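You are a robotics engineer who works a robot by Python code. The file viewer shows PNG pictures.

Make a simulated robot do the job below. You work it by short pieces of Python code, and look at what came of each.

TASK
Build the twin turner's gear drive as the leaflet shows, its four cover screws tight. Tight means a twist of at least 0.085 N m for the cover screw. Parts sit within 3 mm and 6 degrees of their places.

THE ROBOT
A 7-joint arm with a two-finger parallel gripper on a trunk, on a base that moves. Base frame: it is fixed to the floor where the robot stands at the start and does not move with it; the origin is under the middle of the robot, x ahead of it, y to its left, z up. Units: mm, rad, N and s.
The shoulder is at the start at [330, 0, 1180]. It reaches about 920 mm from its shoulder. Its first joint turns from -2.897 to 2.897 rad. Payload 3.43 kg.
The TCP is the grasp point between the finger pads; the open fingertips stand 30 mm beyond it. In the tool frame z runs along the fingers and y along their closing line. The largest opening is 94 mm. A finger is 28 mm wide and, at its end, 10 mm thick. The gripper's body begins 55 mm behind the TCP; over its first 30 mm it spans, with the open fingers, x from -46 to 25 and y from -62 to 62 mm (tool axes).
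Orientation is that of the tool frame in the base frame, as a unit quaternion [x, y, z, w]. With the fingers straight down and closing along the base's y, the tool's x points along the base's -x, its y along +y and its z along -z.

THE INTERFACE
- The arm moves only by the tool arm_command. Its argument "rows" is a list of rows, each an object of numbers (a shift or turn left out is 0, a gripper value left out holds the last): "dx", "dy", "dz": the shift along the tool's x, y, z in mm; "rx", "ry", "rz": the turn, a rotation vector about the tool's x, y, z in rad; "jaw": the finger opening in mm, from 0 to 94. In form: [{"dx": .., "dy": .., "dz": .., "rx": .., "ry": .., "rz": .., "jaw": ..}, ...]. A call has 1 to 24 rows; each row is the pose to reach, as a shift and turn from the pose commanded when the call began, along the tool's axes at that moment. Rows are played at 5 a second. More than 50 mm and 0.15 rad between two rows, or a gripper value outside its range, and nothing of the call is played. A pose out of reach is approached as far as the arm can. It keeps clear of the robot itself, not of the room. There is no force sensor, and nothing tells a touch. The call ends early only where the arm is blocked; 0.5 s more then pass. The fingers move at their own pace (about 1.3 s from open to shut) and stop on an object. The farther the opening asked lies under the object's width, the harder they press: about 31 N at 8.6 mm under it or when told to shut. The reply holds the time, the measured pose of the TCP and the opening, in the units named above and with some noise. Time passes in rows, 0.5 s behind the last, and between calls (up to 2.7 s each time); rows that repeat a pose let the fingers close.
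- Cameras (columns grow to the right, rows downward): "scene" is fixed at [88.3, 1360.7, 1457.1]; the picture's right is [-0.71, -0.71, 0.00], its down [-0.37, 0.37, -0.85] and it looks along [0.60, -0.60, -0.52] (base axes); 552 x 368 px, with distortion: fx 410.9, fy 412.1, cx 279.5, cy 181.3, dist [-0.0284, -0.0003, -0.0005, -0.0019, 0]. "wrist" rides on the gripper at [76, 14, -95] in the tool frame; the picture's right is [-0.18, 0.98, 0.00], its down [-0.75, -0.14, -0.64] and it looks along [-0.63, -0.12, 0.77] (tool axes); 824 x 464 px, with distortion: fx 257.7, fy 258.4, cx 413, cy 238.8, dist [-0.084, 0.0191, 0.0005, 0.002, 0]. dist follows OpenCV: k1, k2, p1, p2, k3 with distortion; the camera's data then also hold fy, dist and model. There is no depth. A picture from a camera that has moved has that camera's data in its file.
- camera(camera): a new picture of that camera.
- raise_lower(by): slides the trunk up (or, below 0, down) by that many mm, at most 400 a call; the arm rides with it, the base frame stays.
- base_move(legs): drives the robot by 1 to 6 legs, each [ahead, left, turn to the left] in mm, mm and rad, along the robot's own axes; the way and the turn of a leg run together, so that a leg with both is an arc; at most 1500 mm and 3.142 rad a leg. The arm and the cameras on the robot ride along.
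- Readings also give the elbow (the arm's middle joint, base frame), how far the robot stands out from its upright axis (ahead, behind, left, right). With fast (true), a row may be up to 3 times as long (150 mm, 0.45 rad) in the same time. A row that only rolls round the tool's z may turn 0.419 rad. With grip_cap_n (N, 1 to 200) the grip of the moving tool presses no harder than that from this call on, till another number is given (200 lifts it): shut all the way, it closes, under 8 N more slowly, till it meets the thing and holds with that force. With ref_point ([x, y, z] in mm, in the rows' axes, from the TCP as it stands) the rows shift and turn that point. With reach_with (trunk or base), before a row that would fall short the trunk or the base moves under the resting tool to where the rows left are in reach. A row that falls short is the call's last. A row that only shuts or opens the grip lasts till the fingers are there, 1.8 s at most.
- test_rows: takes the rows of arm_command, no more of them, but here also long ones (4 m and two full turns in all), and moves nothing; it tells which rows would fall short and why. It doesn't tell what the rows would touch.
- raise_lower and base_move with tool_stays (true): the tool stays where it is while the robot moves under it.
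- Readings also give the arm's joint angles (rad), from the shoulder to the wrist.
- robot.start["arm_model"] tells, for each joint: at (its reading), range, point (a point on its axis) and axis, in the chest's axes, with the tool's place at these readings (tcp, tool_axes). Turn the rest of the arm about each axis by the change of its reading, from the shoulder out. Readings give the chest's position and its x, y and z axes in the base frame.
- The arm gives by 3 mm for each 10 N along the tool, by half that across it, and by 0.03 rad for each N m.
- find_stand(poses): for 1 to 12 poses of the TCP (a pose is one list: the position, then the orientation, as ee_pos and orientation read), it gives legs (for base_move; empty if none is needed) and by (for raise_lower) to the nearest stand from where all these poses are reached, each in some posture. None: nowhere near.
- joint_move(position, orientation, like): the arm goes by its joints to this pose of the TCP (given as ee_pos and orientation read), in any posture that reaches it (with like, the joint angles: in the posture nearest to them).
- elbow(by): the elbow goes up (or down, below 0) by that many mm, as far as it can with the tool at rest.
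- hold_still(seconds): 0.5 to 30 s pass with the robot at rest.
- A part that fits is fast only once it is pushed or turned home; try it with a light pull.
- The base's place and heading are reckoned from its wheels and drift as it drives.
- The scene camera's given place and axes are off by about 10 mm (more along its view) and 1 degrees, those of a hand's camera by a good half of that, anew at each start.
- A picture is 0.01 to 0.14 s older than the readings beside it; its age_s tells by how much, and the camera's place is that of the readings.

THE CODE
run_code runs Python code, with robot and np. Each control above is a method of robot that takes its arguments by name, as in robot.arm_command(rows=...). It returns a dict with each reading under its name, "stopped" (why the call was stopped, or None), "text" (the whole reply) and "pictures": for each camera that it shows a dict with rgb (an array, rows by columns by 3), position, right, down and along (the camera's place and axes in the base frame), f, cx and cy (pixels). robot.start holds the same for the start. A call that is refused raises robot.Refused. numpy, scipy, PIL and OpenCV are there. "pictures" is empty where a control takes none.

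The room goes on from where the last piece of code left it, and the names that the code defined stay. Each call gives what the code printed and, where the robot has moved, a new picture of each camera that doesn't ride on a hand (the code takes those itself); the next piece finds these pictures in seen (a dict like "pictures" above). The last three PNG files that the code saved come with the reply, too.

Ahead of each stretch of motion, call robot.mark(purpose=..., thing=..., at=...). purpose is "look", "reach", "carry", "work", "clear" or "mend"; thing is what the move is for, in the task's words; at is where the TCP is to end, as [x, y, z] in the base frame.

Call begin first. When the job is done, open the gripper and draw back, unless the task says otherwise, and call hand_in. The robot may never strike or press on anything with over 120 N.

Request:
begin()

```text
The code runs in /workdir/runs/start0.
time: 0.0
ee_pos: [571.6, 319.5, 1120.4]
orientation: [0.0, 1.0, 0.0, 0.0]
grip_width: 93.8
joint angles: [-1.801, 1.534, 1.122, 1.862, -1.67, -2.011, -0.075]
elbow: [280.6, 366.4, 1181.5]
trunk travel left (down, up): [-375.0, 235.0]
robot x, y, heading: [2.5, -1.4, -0.0]
stands out: [620.0, 450.0, 454.0, 290.0]
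chest position: [331.0, 1.2, 1179.3]
chest axes: [[1.0, 0.0, -0.0001], [0.0, 1.0, -0.0002], [0.0001, 0.0002, 1.0]]
at 0 s; pictures: scene
```

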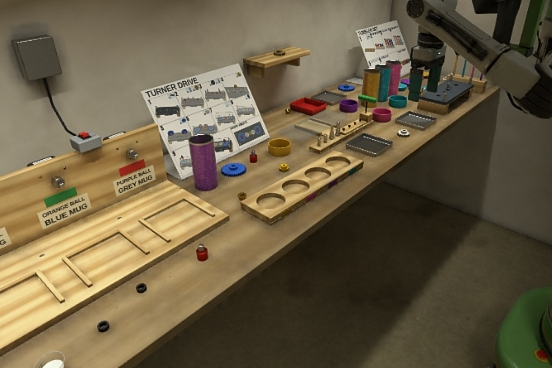

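```python
import json, cv2
from PIL import Image
print({k:v for k,v in robot.start.items() if k not in('pictures','text')})
r=robot.camera(camera='wrist'); w=r['pictures']['wrist']
print({k:v for k,v in w.items() if k!='rgb'})
Image.fromarray(w['rgb']).resize((1648,928),Image.LANCZOS).save('w0.png')
r=robot.camera(camera='scene'); s=r['pictures']['scene']
print({k:v for k,v in s.items() if k!='rgb'})
Image.fromarray(s['rgb']).resize((1656,1104),Image.LANCZOS).save('s0.png')
print(r['text'])
```

```text
{'stopped': None, 'time': 0.0, 'ee_pos': [571.6, 319.5, 1120.4], 'orientation': [0.0, 1.0, 0.0, 0.0], 'grip_width': 93.8, 'joint angles': [-1.801, 1.534, 1.122, 1.862, -1.67, -2.011, -0.075], 'elbow': [280.6, 366.4, 1181.5], 'trunk travel left (down, up)': [-375.0, 235.0], 'robot x, y, heading': [2.5, -1.4, -0.0], 'stands out': [620.0, 450.0, 454.0, 290.0], 'chest position': [331.0, 1.2, 1179.3], 'chest axes': [[1.0, 0.0, -0.0001], [0.0, 1.0, -0.0002], [0.0001, 0.0002, 1.0]], 'arm_model': {'at': [-1.80066, 1.53467, 1.12277, 1.86174, -1.66993, -2.0101, -0.0754], 'range': [[-2.86234, 2.86234], [-1.15192, 2.16421], [-2.56563, 2.56563], [0.03491, 2.56563], [-2.86234, 2.86234], [-2.00713, 2.00713], [-3.00197, 3.00197]], 'point': [[-0.1, -0.2, 100.3], [-0.1, -0.2, 0.3], [-25.5, 108.1, -3.8], [-51.8, 369.1, 3.1], [44.5, 399.3, 51.3], [241.5, 319.7, 146.4], [241.5, 319.7, 76.4]], 'axis': [[0.0001, 0.0002, -1.0], [0.9737, 0.2278, 0.0001], [-0.2276, 0.9731, -0.0361], [0.4293, 0.0671, -0.9007], [0.9026, -0.068, 0.4252], [-0.0751, -0.9972, -0.0001], [-0.0001, 0.0001, -1.0]], 'slides': [False, False, False, False, False, False, False], 'tcp': [241.5, 319.7, -58.6], 'tool_axes': [[-1.0, -0.0003, 0.0001], [-0.0003, 1.0, 0.0001], [-0.0001, 0.0001, -1.0]]}}
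{'position': array([ 494.8,  332.5, 1214.9]), 'right': array([1.829e-01, 9.832e-01, 3.000e-04]), 'down': array([ 0.7544, -0.1405,  0.6412]), 'along': array([ 0.6304, -0.1171, -0.7674]), 'f': 257.7, 'cx': 413.0, 'cy': 238.8, 'fy': 258.4, 'dist': array([-0.084 ,  0.0191,  0.0005,  0.002 ,  0.    ]), 'model': 'radial', 'age_s': 0.034}
{'position': array([  88.3, 1360.7, 1457.1]), 'right': array([-0.7064, -0.7078,  0.    ]), 'down': array([-0.3705,  0.3698, -0.852 ]), 'along': array([ 0.603 , -0.6019, -0.5235]), 'f': 410.9, 'cx': 279.5, 'cy': 181.3, 'fy': 412.1, 'dist': array([-0.0284, -0.0003, -0.0005, -0.0019,  0.    ]), 'model': 'radial', 'age_s': 0.046}
taken
at 0 s; pictures: w0.png, s0.png
```

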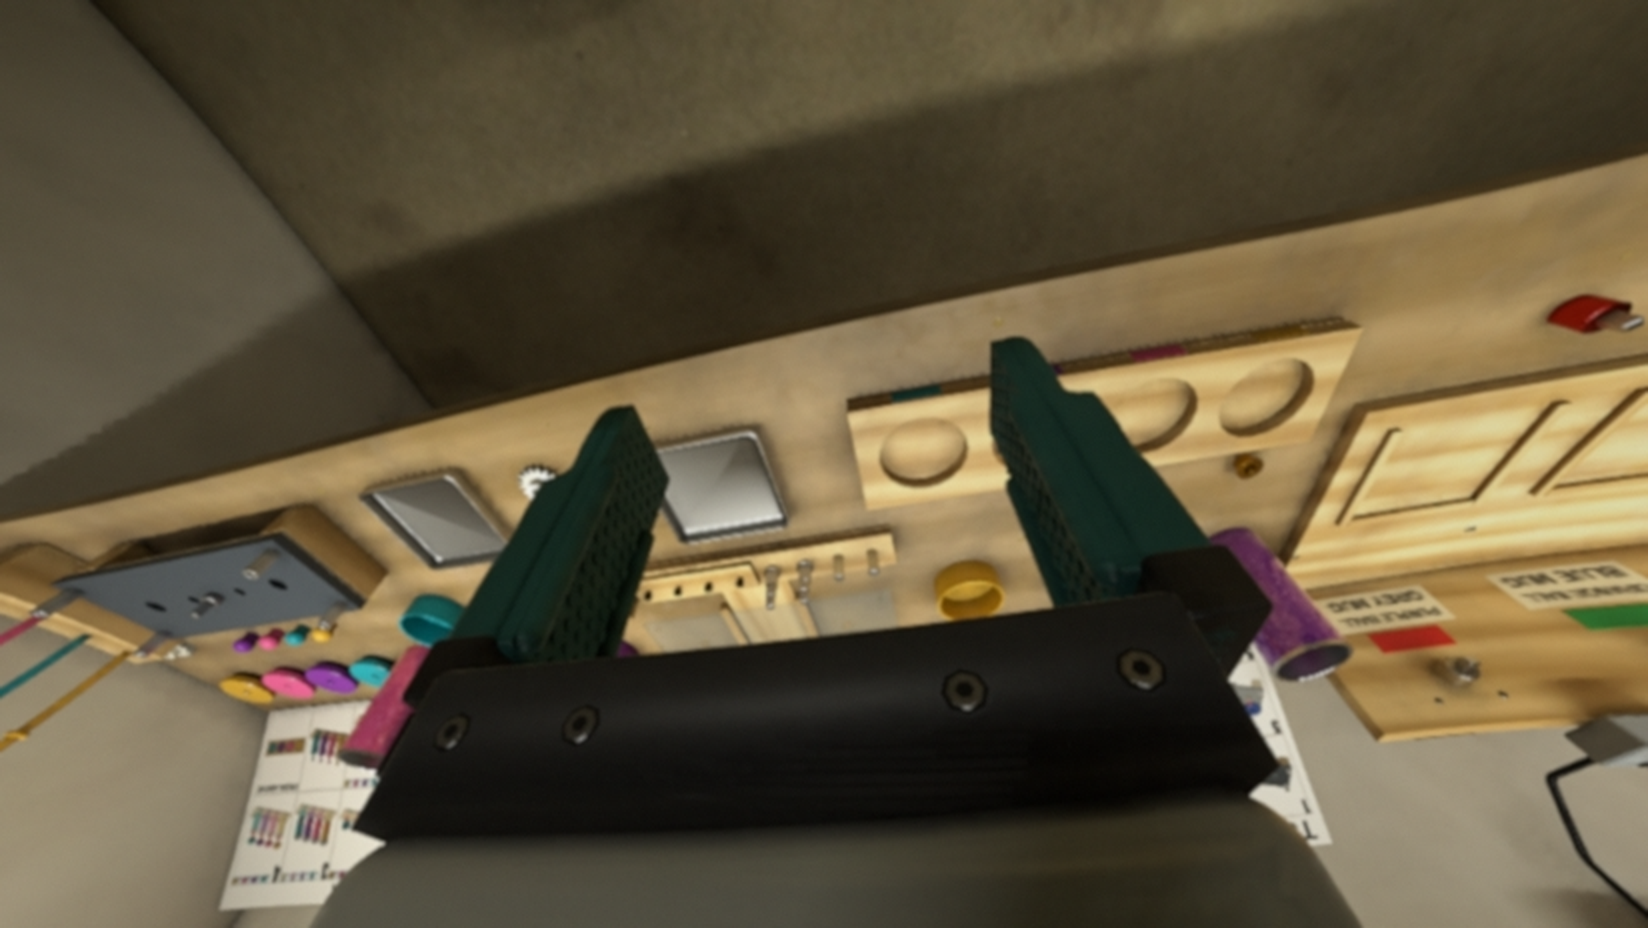

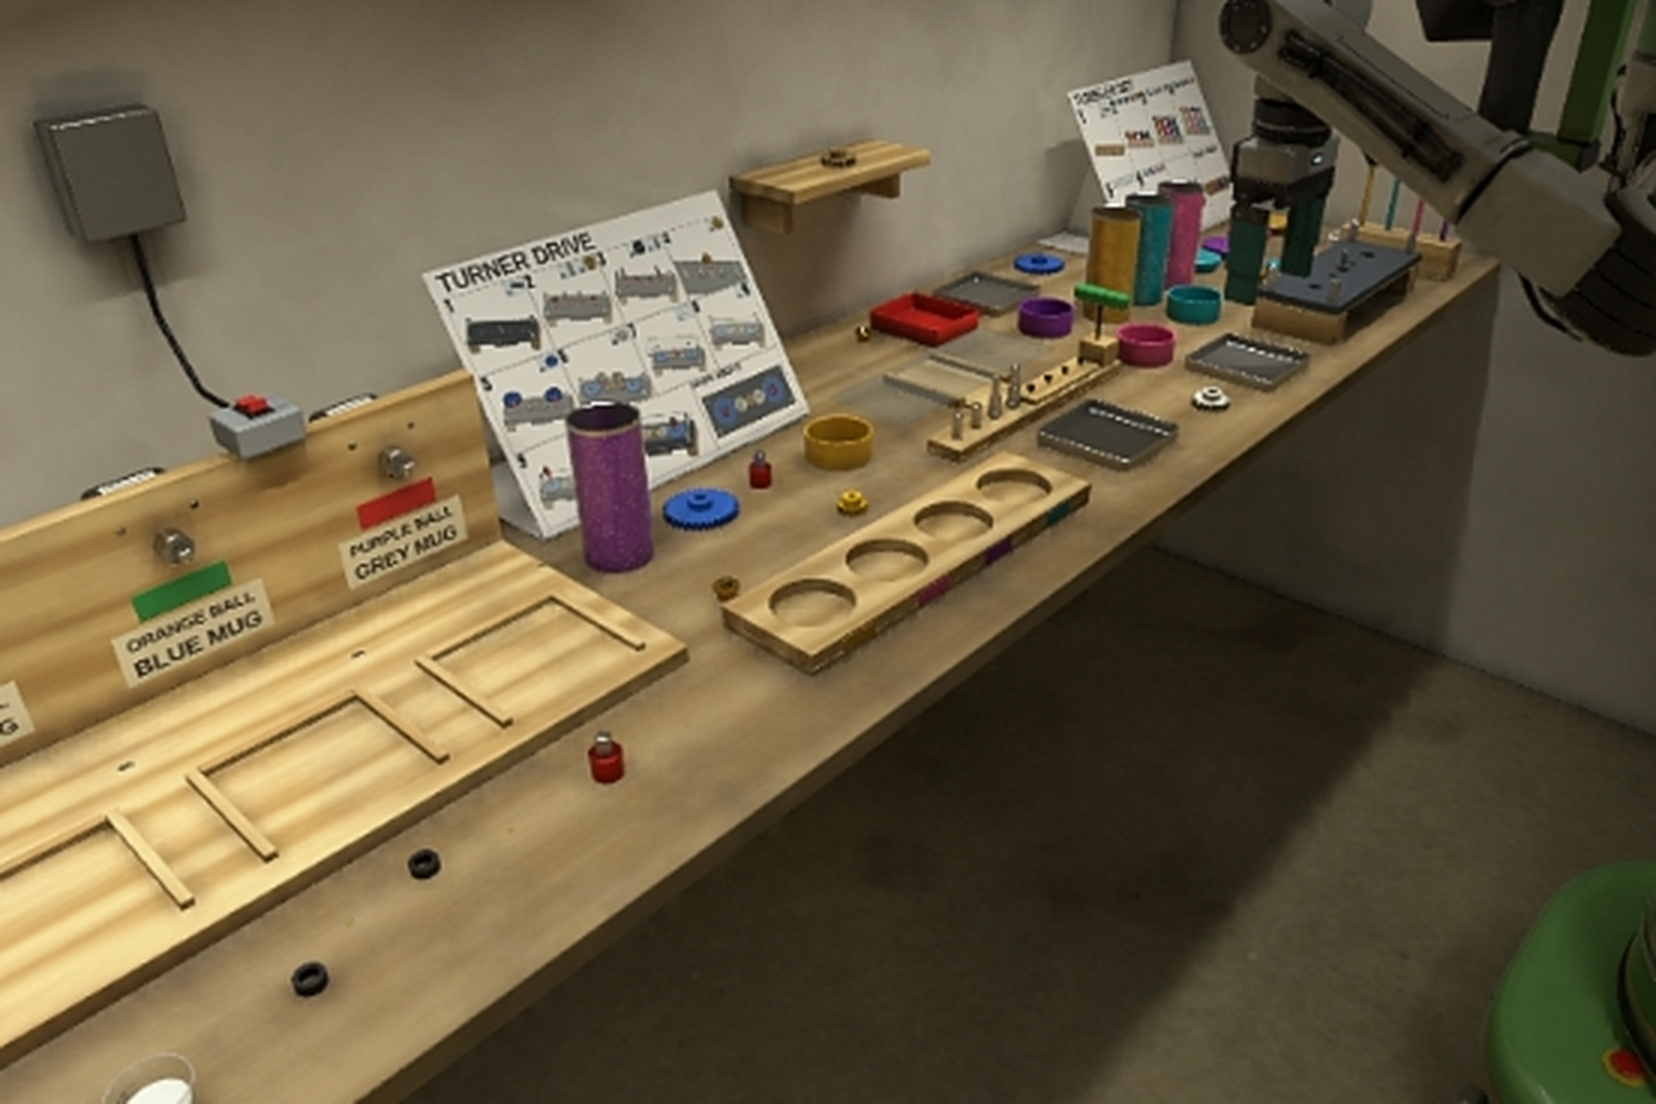

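```python
from scipy.spatial.transform import Rotation as Rot
np.set_printoptions(precision=1,suppress=True)
def Kd(p): return np.array([[p['f'],0,p['cx']],[0,p['fy'],p['cy']],[0,0,1]]),np.array(p['dist'],float)
def Rc(p): return np.stack([p['right'],p['down'],p['along']],1)
def ray(p,uv):
    K,d=Kd(p)
    n=cv2.undistortPointsIter(np.array([[uv]],float),K,d,None,None,(cv2.TERM_CRITERIA_COUNT|cv2.TERM_CRITERIA_EPS,100,1e-9))[0,0]
    v=Rc(p)@np.array([n[0],n[1],1]); return np.array(p['position'],float),v/np.linalg.norm(v)
def onz(p,uv,z):
    o,v=ray(p,uv); return o+v*(z-o[2])/v[2]
def proj(p,X):
    K,d=Kd(p); X=np.atleast_2d(np.array(X,float))
    c=(X-p['position'])@Rc(p)
    return cv2.projectPoints(c,np.zeros(3),np.zeros(3),K,d)[0][:,0].squeeze()
def tri(obs):
    A=np.zeros((3,3));b=np.zeros(3);rs=[]
    for p,uv in obs:
        o,v=ray(p,uv);M=np.eye(3)-np.outer(v,v);A+=M;b+=M@o;rs.append((o,M))
    X=np.linalg.solve(A,b);return X,[round(float(np.linalg.norm(M@(X-o))),1) for o,M in rs]
def U(u,v,k): return ((u+.5)/k-.5,(v+.5)/k-.5)
w0,s0=w,s
for n,a,b in [('bush',(1247,464),(726,586)),('red',(1590,313),(606,765)),('yring',(970,592),(838,432)),('white gear',(540,482),(1210,398)),('purple top',(1314,660),(603,415)),('holder corner',(1360,326),(812,657)),('holder c2',(848,410),(1090,483)),('plate c',(280,535),(1345,312))]:
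    print(n,tri([(w0,U(*a,2)),(s0,U(*b,3))]))
def crop(p,box,k,name,rot=False):
    im=Image.fromarray(p['rgb']).crop(box); im=im.resize((im.width*k,im.height*k),Image.BICUBIC)
    if rot: im=im.rotate(180)
    im.save(name)
crop(s0,(130,55,280,185),9,'a.png');crop(s0,(270,40,500,170),7,'b.png')
```

```text
bush (array([896.5, 720. , 789. ]), [9.3, 9.3])
red (array([762.8, 962.9, 793.6]), [11.0, 11.0])
yring (array([1043.3,  415.5,  800.5]), [8.9, 8.9])
white gear (array([818.4, -83.8, 748.6]), [1.1, 1.1])
purple top (array([1039.5,  746.1,  940.7]), [12.7, 12.7])
holder corner (array([735.2, 757.4, 805.3]), [8.8, 8.8])
holder c2 (array([754.2, 303.2, 794.3]), [5.5, 5.5])
plate c (array([ 836.4, -528.2,  748.3]), [1.6, 1.6])
at 0 s; pictures: a.png, b.png
```

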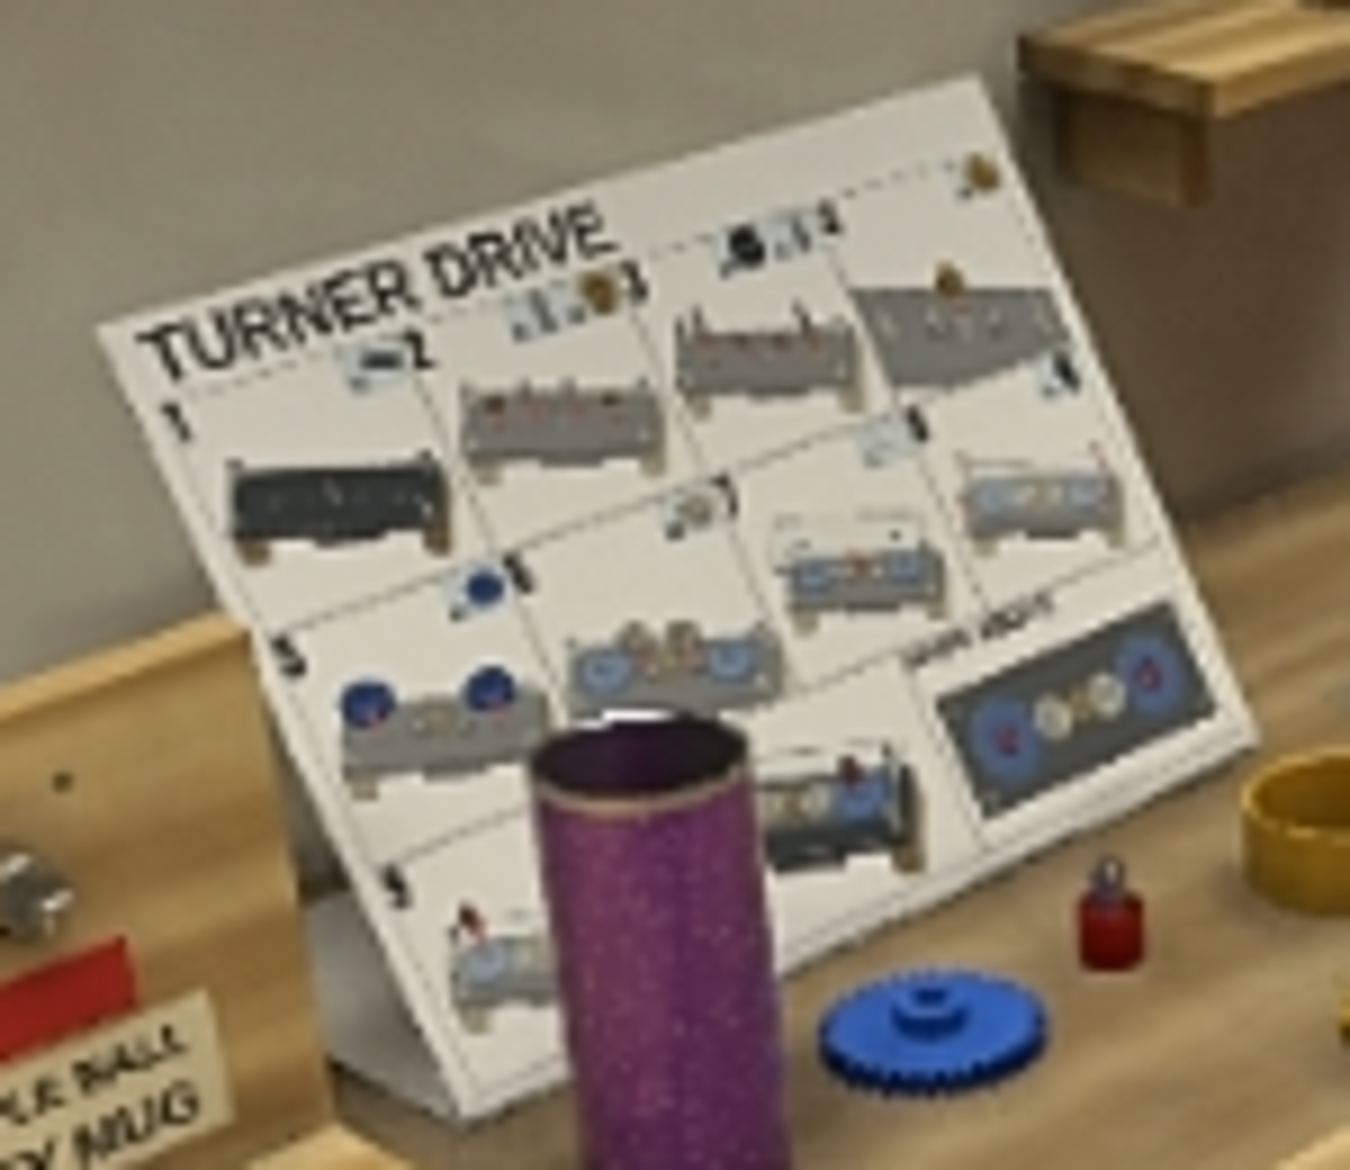

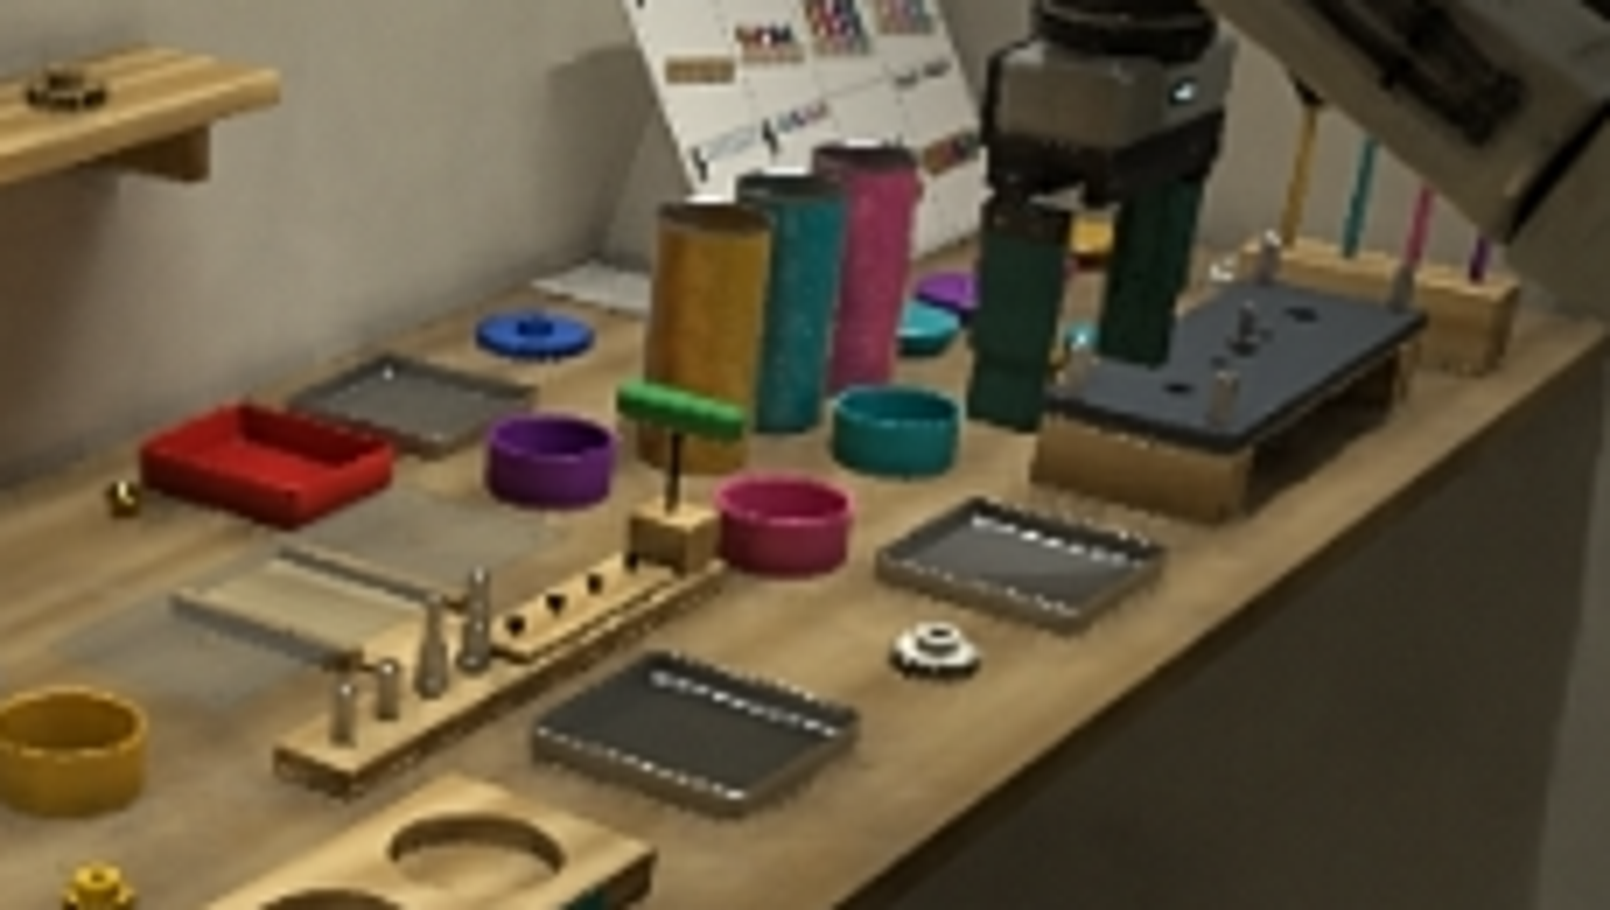

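```python
def shot(cam,n=4):
    ps=[robot.camera(camera=cam) for i in range(n)]
    p=dict(ps[-1]['pictures'][cam]); p['rgb']=np.mean([q['pictures'][cam]['rgb'].astype(float) for q in ps],0).round().astype(np.uint8)
    for k in('position','right','down','along'): p[k]=np.mean([q['pictures'][cam][k] for q in ps],0)
    p['r']=ps[-1]
    return p
s0=shot('scene',8); w0=shot('wrist',4)
print({k:v for k,v in w0['r'].items() if k!='pictures'})
pts={'leaf bl':(540,540),'leaf br':(808,412),'spacer1':(423,870),'spacer2':(309,986),'red1':(606,775),'red2':(760,484),'blue1':(702,512),'blue2':(1038,267),'bush1':(726,595),'bush2':(863,338),'pinion':(851,508),'white1':(1210,402),'purple':(617,555),'rack':(950,455),'key':(1100,365),'edge1':(360,1100),'edge2':(1495,268),'wall':(1000,262),'base':(1340,340)}
for z in(770,800):
  for n,uv in pts.items(): print(z,n,onz(s0,U(*uv,3),z))
Image.fromarray(w0['rgb']).rotate(180).resize((1648,928),Image.LANCZOS).save('w0.png')
crop(s0,(130,55,280,185),9,'a.png')
```

```text
{'stopped': None, 'text': 'taken', 'taken': ''}
770 leaf bl [1113.6  790.9  770. ]
770 leaf br [1139.7  368.7  770. ]
770 spacer1 [ 771.7 1118.1  770. ]
770 spacer2 [ 730.4 1226.3  770. ]
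770 red1 [760.8 959.1 770. ]
770 red2 [1039.7  541.   770. ]
770 blue1 [1037.2  629.7  770. ]
770 blue2 [1274.5 -296.5  770. ]
770 bush1 [892.3 718.3 770. ]
770 bush2 [1263.8  138.6  770. ]
770 pinion [926.3 506.  770. ]
770 white1 [788.3 -28.4 770. ]
770 purple [1030.5  750.5  770. ]
770 rack [931.8 330.  770. ]
770 key [961.4 -26.3 770. ]
770 edge1 [ 625.9 1242.2  770. ]
770 edge2 [ 725.1 -856.7  770. ]
770 wall [1335.7 -270.8  770. ]
770 base [ 765.2 -356.6  770. ]
800 leaf bl [1068.8  815.8  800. ]
800 leaf br [1093.7  412.   800. ]
800 spacer1 [ 741.9 1128.7  800. ]
800 spacer2 [ 702.4 1232.2  800. ]
800 red1 [731.4 976.7 800. ]
800 red2 [998.2 576.8 800. ]
800 blue1 [995.7 661.6 800. ]
800 blue2 [1222.7 -224.2  800. ]
800 bush1 [857.2 746.3 800. ]
800 bush2 [1212.5  191.9  800. ]
800 pinion [889.7 543.3 800. ]
800 white1 [757.8  32.3 800. ]
800 purple [989.4 777.1 800. ]
800 rack [895. 375. 800.]
800 key [923.2  34.3 800. ]
800 edge1 [ 602.5 1247.4  800. ]
800 edge2 [ 697.3 -759.9  800. ]
800 wall [1281.2 -199.6  800. ]
800 base [ 735.6 -281.6  800. ]
at 0 s; pictures: w0.png, a.png
```

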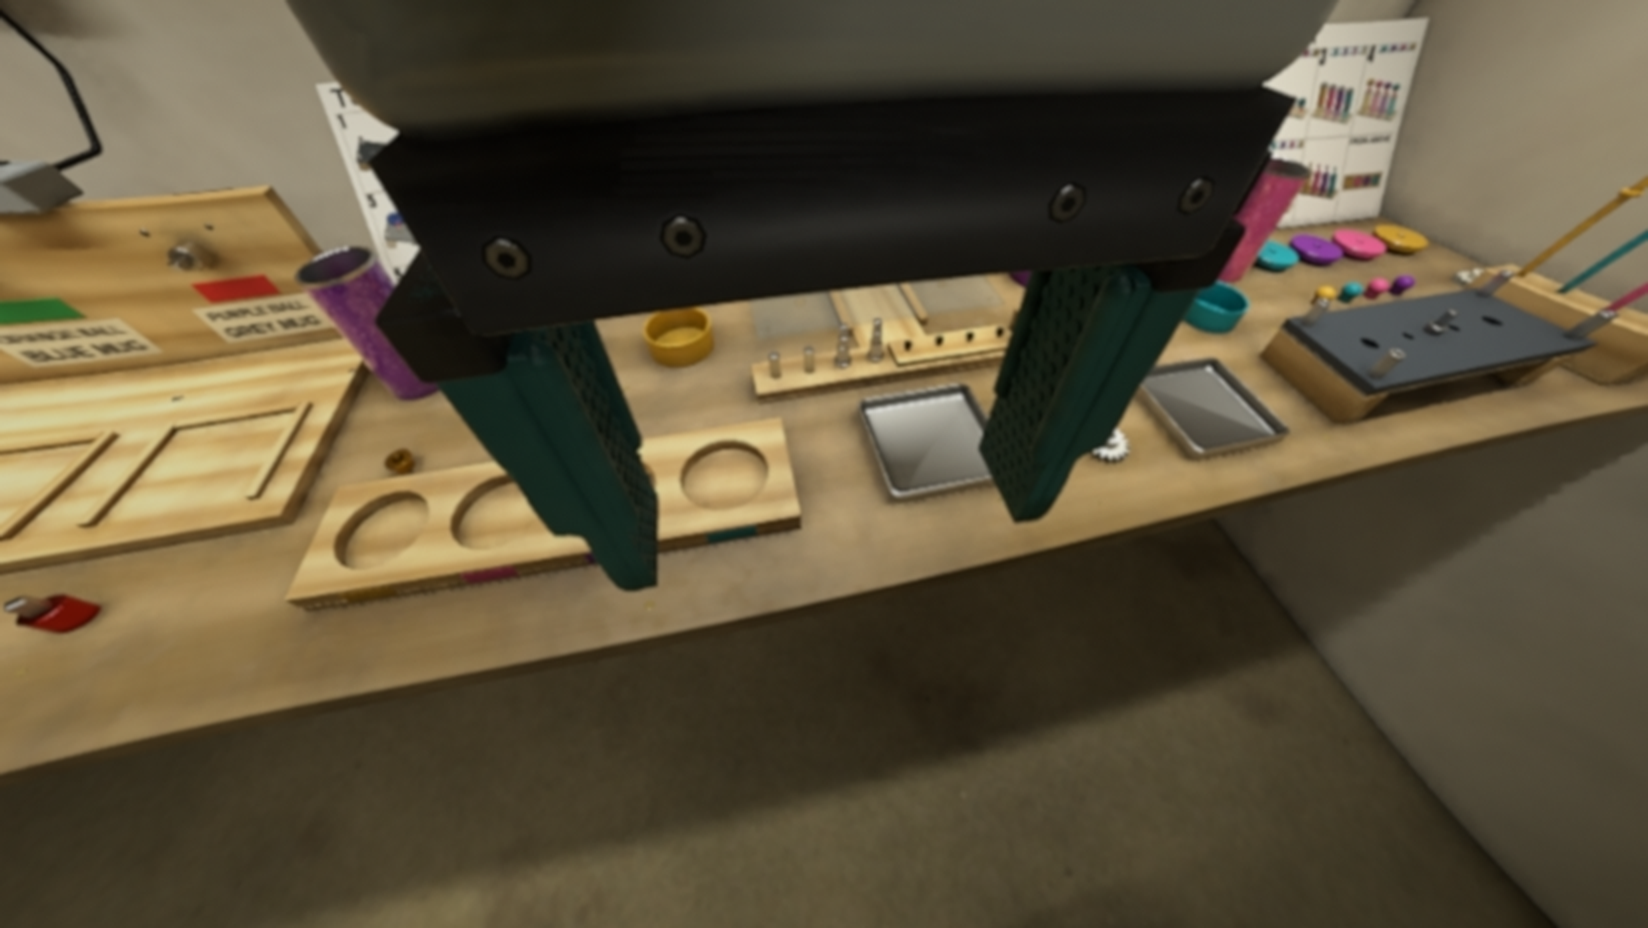

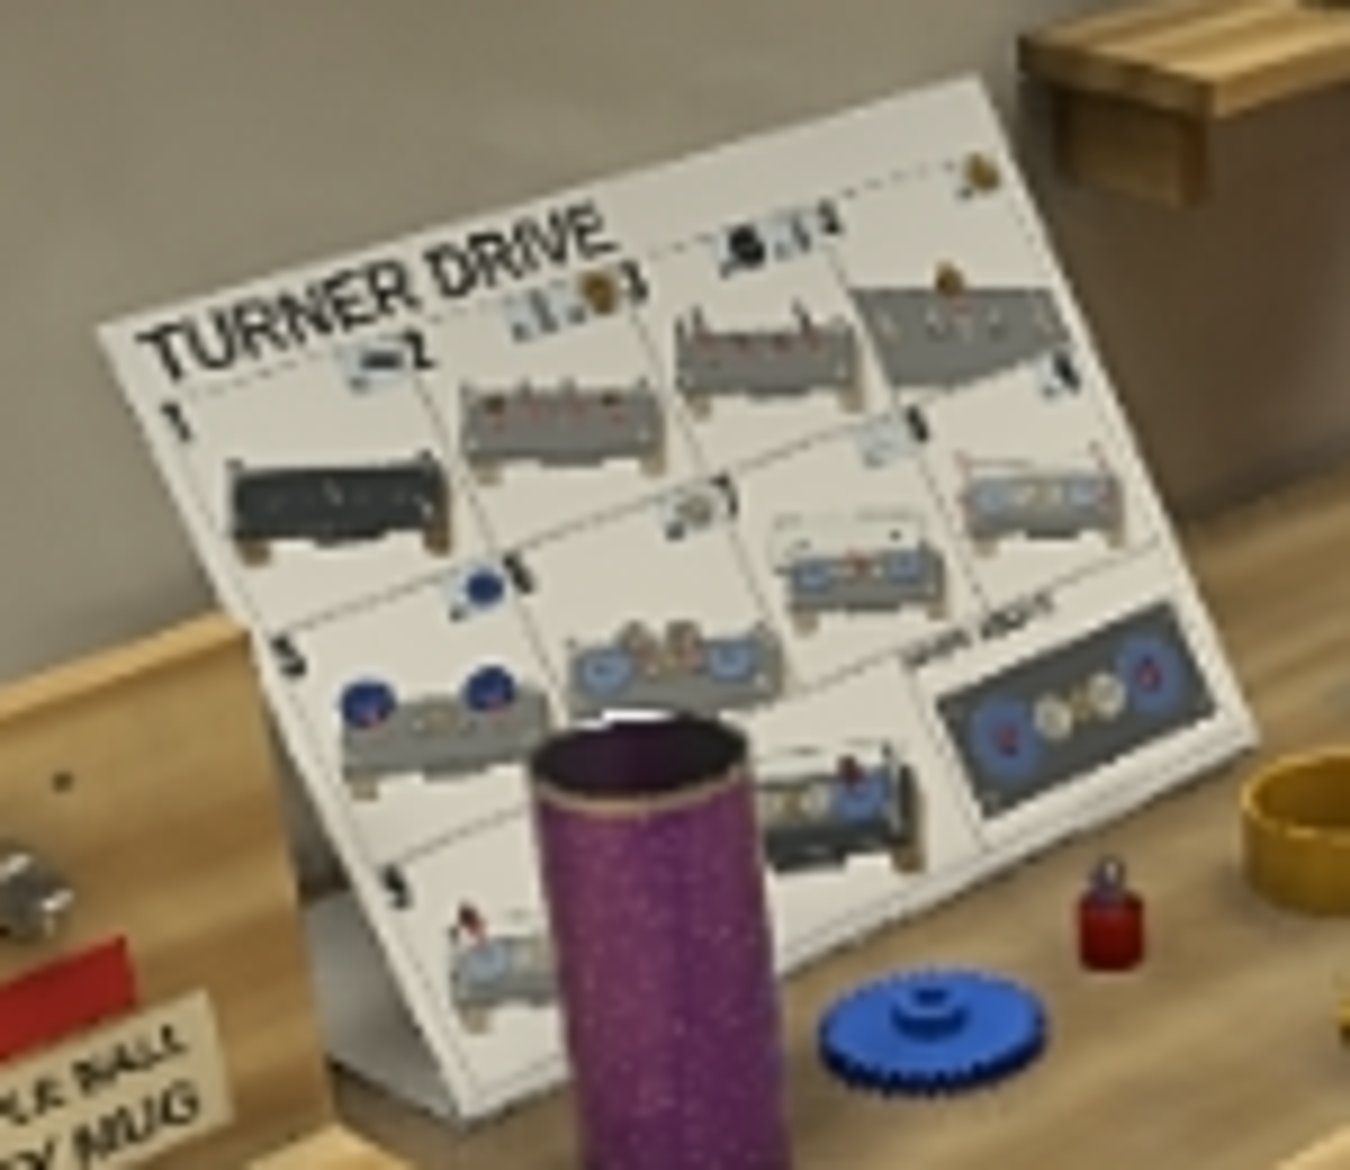

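```python
np.set_printoptions(precision=4,suppress=True)
for i in range(4):
    p=robot.camera(camera='wrist')['pictures']['wrist']; print(p['position'],p['right'],p['along'],p['age_s'])
np.set_printoptions(precision=1,suppress=True)
def U180(u,v,k=2): return (823-((u+.5)/k-.5),463-((v+.5)/k-.5))
for z in (740,770):
  for n,uv in {'edgeL':(0,770),'edgeM':(820,597),'edgeR':(1640,405),'bush':(400,464),'red':(66,615),'white':(1105,447),'foot':(1340,420),'rack':(756,400),'yring':(680,345)}.items(): print(z,n,onz(w0,U180(*uv),z))
def Rdown(yaw=0.,tilt=0.):
    # yaw about world z ; tilt>0 tips the fingers away from the camera side (forward)
    return (Rot.from_euler('z',yaw)*Rot.from_euler('y',-tilt)*Rot.from_quat([0,1,0,0]))
print(Rdown(0,0.8).as_matrix())
print(robot.find_stand(poses=[[1090,570,1010,*Rdown(0,0.8).as_quat()]]))
import inspect
print([m for m in dir(robot) if not m.startswith('_')])
```

```text
[ 494.8  332.5 1214.9] [0.1829 0.9832 0.0003] [ 0.6304 -0.1171 -0.7674] 0.034
[ 494.8  332.5 1214.9] [0.1829 0.9832 0.0003] [ 0.6304 -0.1171 -0.7674] 0.034
[ 494.8  332.5 1214.9] [0.1829 0.9832 0.0003] [ 0.6304 -0.1171 -0.7674] 0.034
[ 494.8  332.5 1214.9] [0.1829 0.9832 0.0003] [ 0.6304 -0.1171 -0.7674] 0.034
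740 edgeL [669.3 985.1 740. ]
740 edgeM [700.6 294.7 740. ]
740 edgeR [ 749.2 -902.9  740. ]
740 bush [955.4 771.9 740. ]
740 red [ 808.6 1048.   740. ]
740 white [823.2 -87.2 740. ]
740 foot [ 804.3 -450.7  740. ]
740 rack [981.9 327.6 740. ]
740 yring [1115.8  425.2  740. ]
770 edgeL [658.2 943.9 770. ]
770 edgeM [687.6 297.1 770. ]
770 edgeR [ 733.1 -824.9  770. ]
770 bush [926.3 744.2 770. ]
770 red [ 788.8 1002.8  770. ]
770 white [802.5 -60.7 770. ]
770 foot [ 784.7 -401.2  770. ]
770 rack [951.1 327.9 770. ]
770 yring [1076.6  419.4  770. ]
[[-0.7  0.   0.7]
 [ 0.   1.   0. ]
 [-0.7  0.  -0.7]]
{'stopped': None, 'text': 'legs: [[225.0, 150.0, 0.0]]\nby: 0.0', 'legs': [[225.0, 150.0, 0.0]], 'by': 0.0, 'pictures': {}}
['Refused', 'start']
at 0 s; pictures: scene
```

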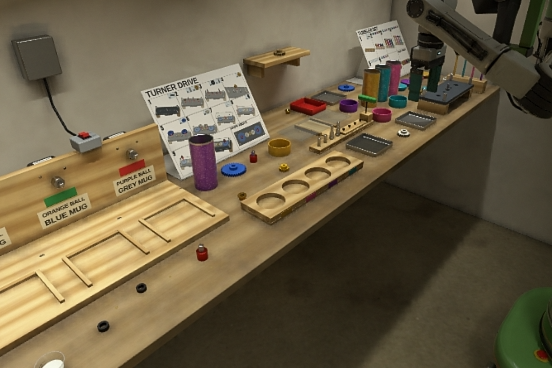

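```python
print([onz(s0,(495,335),z) for z in (200,300,400)])
LOG=[]; PICS={}
class S: pass
st=S(); st.r=robot.start; st.p=np.array(st.r['ee_pos'],float); st.R=Rot.from_quat(st.r['orientation']); st.jaw=94; st.stand=0
def meas(r=None):
    r=r or st.r; return np.array(r['ee_pos'],float),Rot.from_quat(r['orientation'])
def show(r):
    p,R=meas(r); e=(R*st.R.inv()).as_rotvec()
    print('t',r['time'],'tcp',p,'err',p-st.p,'rerr(mrad)',e*1000,'jaw',r['grip_width'],'stop',r['stopped']);print('  q',r['joint angles'],'elbow',r['elbow'],'base',r['robot x, y, heading'],'trunk',r['trunk travel left (down, up)'])
def sync(r):
    st.r=r; st.p,st.R=meas(r); LOG.append(r['text'])
def drive(legs,**kw):
    r=robot.base_move(legs=legs,**kw); sync(r); st.stand+=1; show(r); print('  out',r['stands out']); return r
robot.mark(purpose='look',thing='leaflet',at=[772,570,1120])
r=drive([[200,250,0]]); print(r['text'])
```

```text
[array([216.3, 114. , 200. ]), array([206.1, 213.2, 300. ]), array([195.9, 312.4, 400. ])]
t 2.3 tcp [ 769.9  569.8 1120.6] err [0. 0. 0.] rerr(mrad) [0. 0. 0.] jaw 93.8 stop None
  q [-1.801, 1.534, 1.122, 1.862, -1.67, -2.011, -0.075] elbow [477.4, 620.5, 1184.9] base [200.5, 249.8, 0.004] trunk [-375.0, 235.0]
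  out [620.0, 450.0, 454.0, 318.0]
time: 2.3
ee_pos: [769.9, 569.8, 1120.6]
orientation: [-0.001, 1.0, 0.0, 0.0]
grip_width: 93.8
joint angles: [-1.801, 1.534, 1.122, 1.862, -1.67, -2.011, -0.075]
elbow: [477.4, 620.5, 1184.9]
trunk travel left (down, up): [-375.0, 235.0]
robot x, y, heading: [200.5, 249.8, 0.004]
stands out: [620.0, 450.0, 454.0, 318.0]
chest position: [529.7, 250.8, 1179.8]
chest axes: [[1.0, 0.0016, -0.0002], [-0.0016, 1.0, -0.0002], [0.0002, 0.0002, 1.0]]
at 2 s; pictures: scene
```

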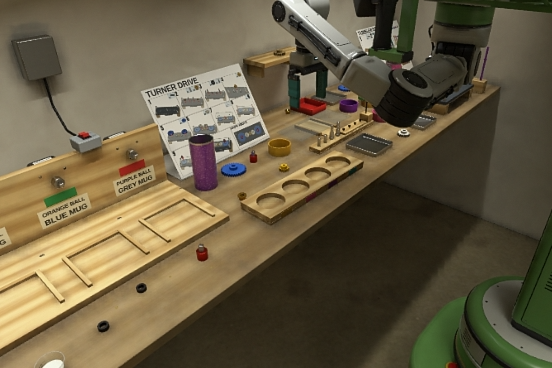

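```python
from scipy.spatial.transform import Slerp
def snap(name,n=3,save=True,k=2):
    p=shot('wrist',n); p['stand']=st.stand; p['tcp']=meas(); p['cmd']=(st.p.copy(),st.R); p['jaw']=st.r['grip_width']; p['q']=st.r['joint angles']; PICS[name]=p
    if save: Image.fromarray(p['rgb']).rotate(180).resize((824*k,464*k),Image.BICUBIC).save(name+'.png')
    return p
def plan(wps,step=45.,astep=0.135,blend=0.):
    """wps: list of (pos,R,jaw). Returns poses, evenly timed, eased at both ends, corners rounded"""
    P=[st.p]+[np.array(w[0],float) for w in wps]; Rs=[st.R]; J=[st.jaw]
    for w in wps:
        Rs.append(w[1] if len(w)>1 and w[1] is not None else Rs[-1]); J.append(w[2] if len(w)>2 and w[2] is not None else J[-1])
    T=[0]
    for i,w in enumerate(wps):
        sp=w[3] if len(w)>3 else step
        rv=(Rs[i].inv()*Rs[i+1]).as_rotvec()
        T.append(T[-1]+max(np.linalg.norm(P[i+1]-P[i])/sp,np.linalg.norm(rv)/astep,1e-3))
    out=[]
    for i in range(len(wps)):
        n=int(np.ceil(T[i+1]-T[i]-1e-6)); n=max(n,1)
        sl=Slerp([0,1],Rot.concatenate([Rs[i],Rs[i+1]]))
        for k in range(1,n+1):
            f=k/n; out.append((P[i]+f*(P[i+1]-P[i]),sl(f),J[i]+f*(J[i+1]-J[i])))
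    return out
def torows(ps):
    rows=[]
    for p,R,j in ps:
        d=st.R.inv().apply(p-st.p); rv=(st.R.inv()*R).as_rotvec()
        rows.append(dict(dx=float(d[0]),dy=float(d[1]),dz=float(d[2]),rx=float(rv[0]),ry=float(rv[1]),rz=float(rv[2]),jaw=float(j)))
    return rows
def play(ps,quiet=False,**kw):
    for i in range(0,len(ps),24):
        c=ps[i:i+24]; r=robot.arm_command(rows=torows(c),**kw); st.r=r; LOG.append(r['text'])
        st.p,st.R,st.jaw=c[-1][0].copy(),c[-1][1],c[-1][2]
        if r['stopped']:
            print('STOPPED',r['text']); show(r); st.p,st.R=meas(r); raise RuntimeError('stopped')
    if not quiet: show(r)
    return r
def go(wps,step=45.,astep=0.135,quiet=False,**kw): return play(plan(wps,step,astep),quiet,**kw)
def test(wps):
    ps=plan(wps); k=max(1,int(np.ceil(len(ps)/24))); ps=ps[::-1][::k][::-1]
    print(robot.test_rows(rows=torows(ps))['text'])
snap('v1')
Rl=Rdown(0.03,0.6)*Rot.from_euler('z',-0.18)
print('cam right',Rl.apply([-0.18,0.98,0]),'along',Rl.apply([-0.63,-0.12,0.77]),Rl.apply([-0.63,-0.12,0.77])*100)
test([([1095,570,1000],Rl)])
```

```text
cam right [-0.  1.  0.] along [ 1.   0.  -0.3] [ 96.4   2.4 -27.3]
every row is in reach
at 2 s; pictures: scene, v1.png
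```

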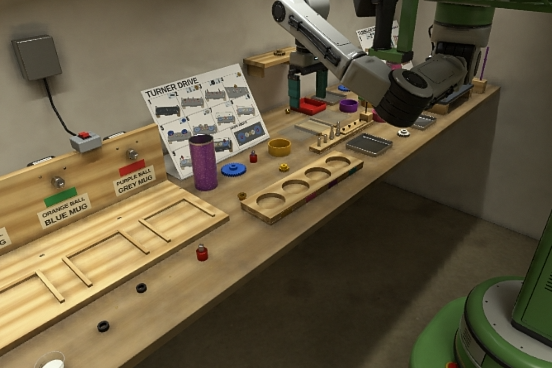

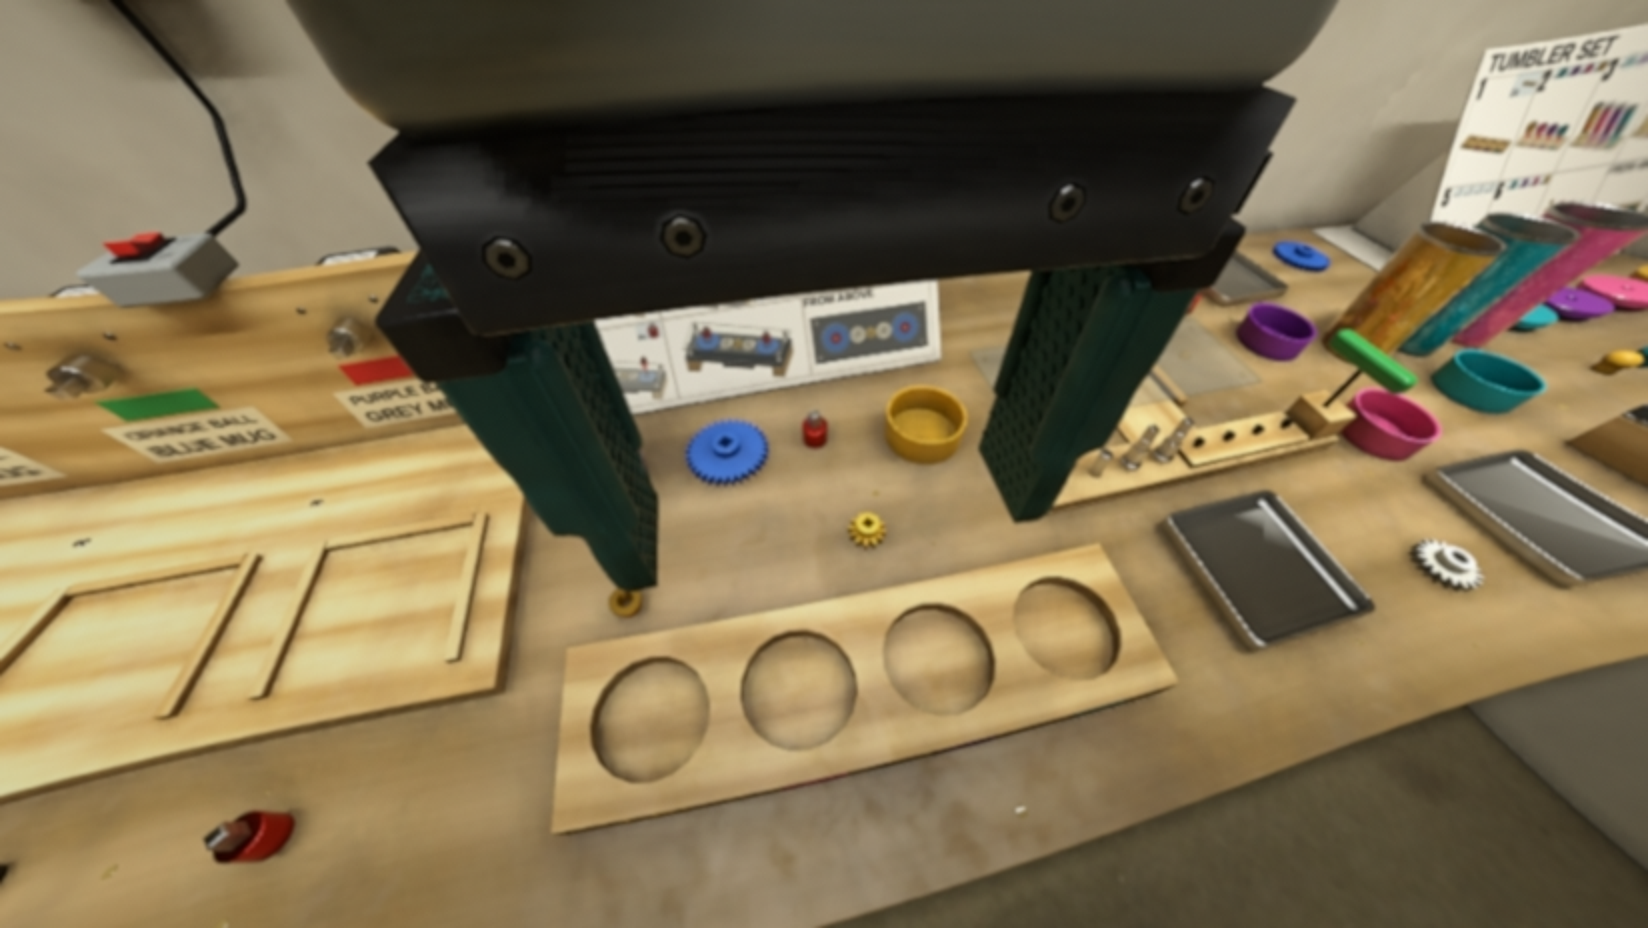

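```python
v1=PICS['v1']
for n,a,b in [('holder c',(290,600),(553,833)),('holder c2',(800,520),(1175,683)),('red',(66,615),(262,838)),('yring',(680,328),(926,412)),('bush',(400,462),(626,603)),('board',(290,518),(498,690))]:
    print(n,tri([(w0,U180(*a)),(v1,U180(*b))]))
robot.mark(purpose='look',thing='leaflet',at=[1095,570,1000])
Rm=Slerp([0,1],Rot.concatenate([st.R,Rl]))(0.7)
go([([980,570,1050],Rm)])
snap('v2');
```

```text
holder c (array([735.2, 747.4, 820.7]), [1.8, 1.8])
holder c2 (array([740. , 304.9, 824.2]), [1.5, 1.5])
red (array([763.2, 947.2, 807.8]), [1.2, 1.2])
yring (array([1037.6,  407.3,  827.9]), [2.1, 2.1])
bush (array([893.1, 711.3, 806.8]), [0.5, 0.5])
board (array([839.6, 808.2, 803.1]), [2.4, 2.4])
t 3.7 tcp [ 979.4  571.4 1050. ] err [-0.6  1.4  0. ] rerr(mrad) [-2.5  4.  -2.7] jaw 93.8 stop None
  q [-1.511, 1.417, 1.236, 1.614, -1.408, -1.491, -0.188] elbow [587.9, 616.6, 1132.7] base [198.4, 246.1, 0.004] trunk [-375.0, 235.0]
at 4 s; pictures: scene, v2.png
```

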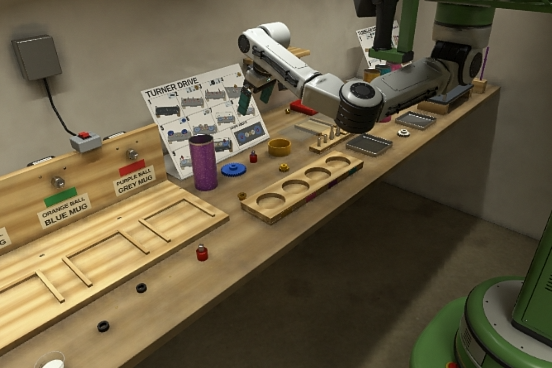

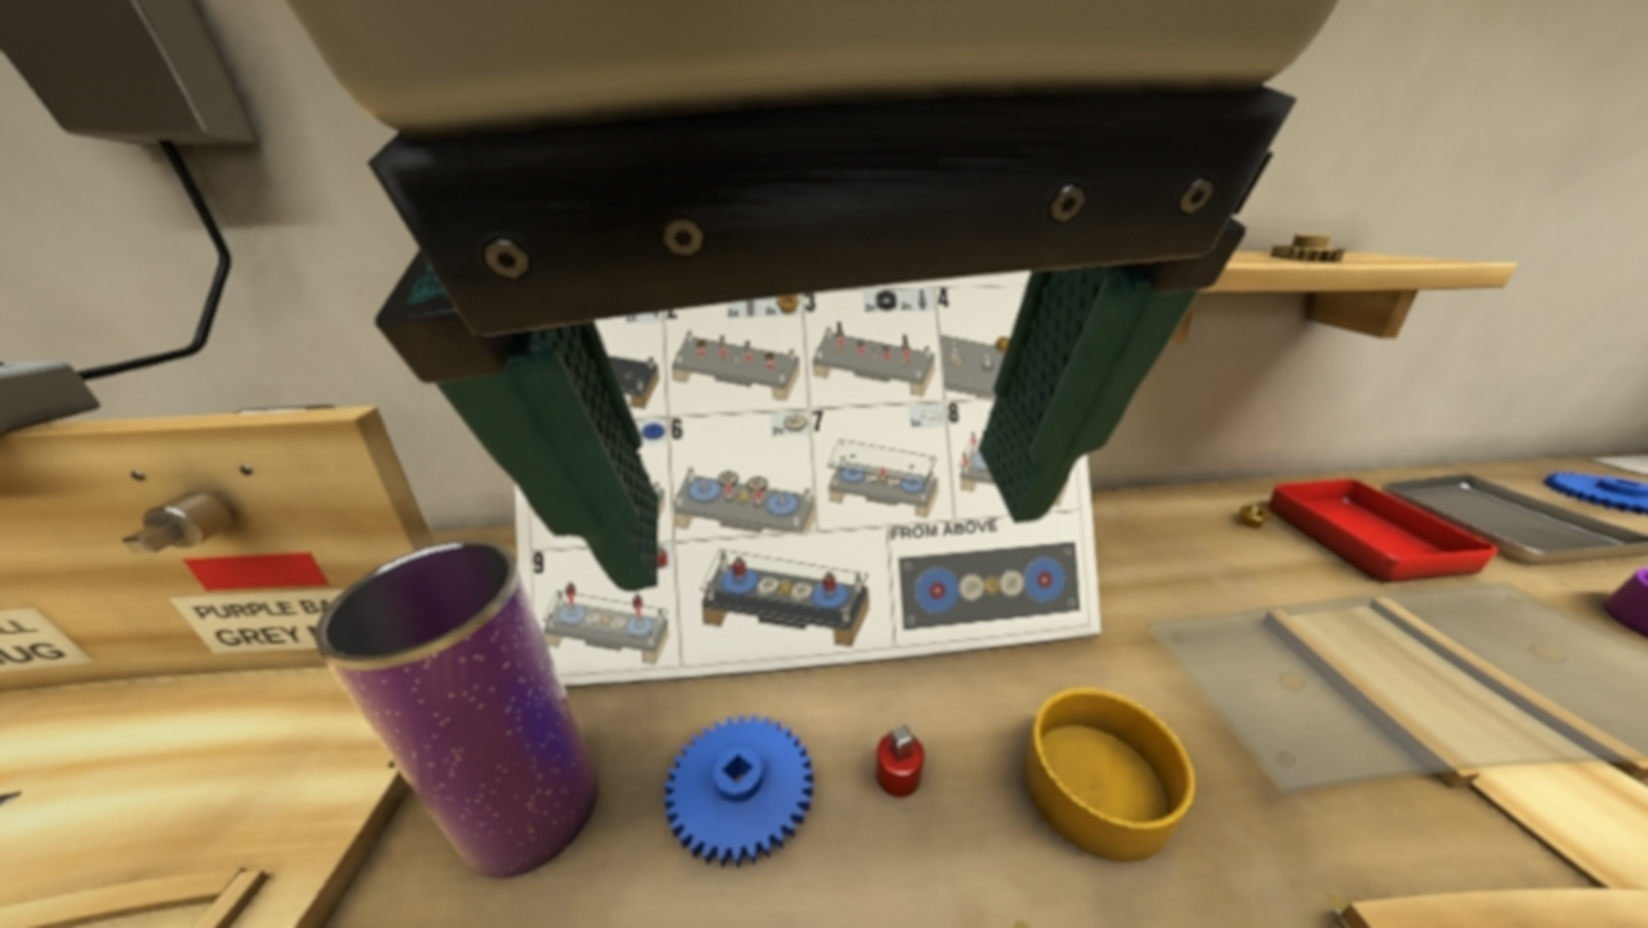

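```python
v2=PICS['v2']
for n,a,b in [('leaf br',(941,358),(1100,633)),('blue L',(833,337),(937,590)),('blue R',(905,327),(1044,580)),('bluehub',(724,441),(738,768)),('red top',(814,414),(902,735)),('yring',(926,412),(1112,757))]:
    print(n,tri([(v1,U180(*a)),(v2,U180(*b))]))
for n,a,b in [('leaf br',(808,412),(1100,633)),('shelfgear',(838,157),(1308,250)),('shelf c',(929,152),(1516,264)),('bush2',(863,333),(1252,515)),('n3',(603,260),(810,302)),('n6',(563,355),(678,430))]:
    print(n,tri([(s0,U(*a,3)),(v2,U180(*b))]))
```

```text
leaf br (array([1138.6,  351.7,  809.7]), [1.2, 1.2])
blue L (array([1133. ,  487. ,  865.6]), [0.2, 0.2])
blue R (array([1161.3,  394.6,  845. ]), [0.6, 0.6])
bluehub (array([1040.5,  616.2,  825.5]), [0.3, 0.3])
red top (array([1043.9,  524.6,  843.2]), [0.5, 0.5])
yring (array([1019.6,  417.2,  848.7]), [2.0, 2.0])
leaf br (array([1231.8,  278.4,  708.1]), [2.5, 2.5])
shelfgear (array([1128.5,  315.1, 1085.7]), [6.7, 6.7])
shelf c (array([1120.3,  179.4, 1074.1]), [6.5, 6.5])
bush2 (array([1494. , -122.1,  650.5]), [18.5, 18.5])
n3 (array([1259.4,  572.9, 1013.9]), [21.3, 21.3])
n6 (array([1223.9,  670.5,  931.1]), [16.8, 16.8])
at 4 s; pictures: none, as the robot has not moved
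```

```python
Ra=Rdown(0.03,1.05)*Rot.from_euler('z',-0.18)
test([([1120,565,1090],Ra)])
robot.mark(purpose='look',thing='leaflet',at=[1120,565,1090])
go([([1120,565,1090],Ra)])
snap('v3',n=6);
```

```text
every row is in reach
t 5.2 tcp [1119.5  565.3 1090.1] err [-0.5  0.3  0.1] rerr(mrad) [-2.9  1.6 -1.1] jaw 93.8 stop None
  q [-1.363, 1.239, 1.117, 1.529, -1.148, -0.937, -0.223] elbow [636.7, 590.5, 1075.8] base [198.5, 246.2, 0.004] trunk [-375.0, 235.0]
at 5 s; pictures: scene, v3.png
```

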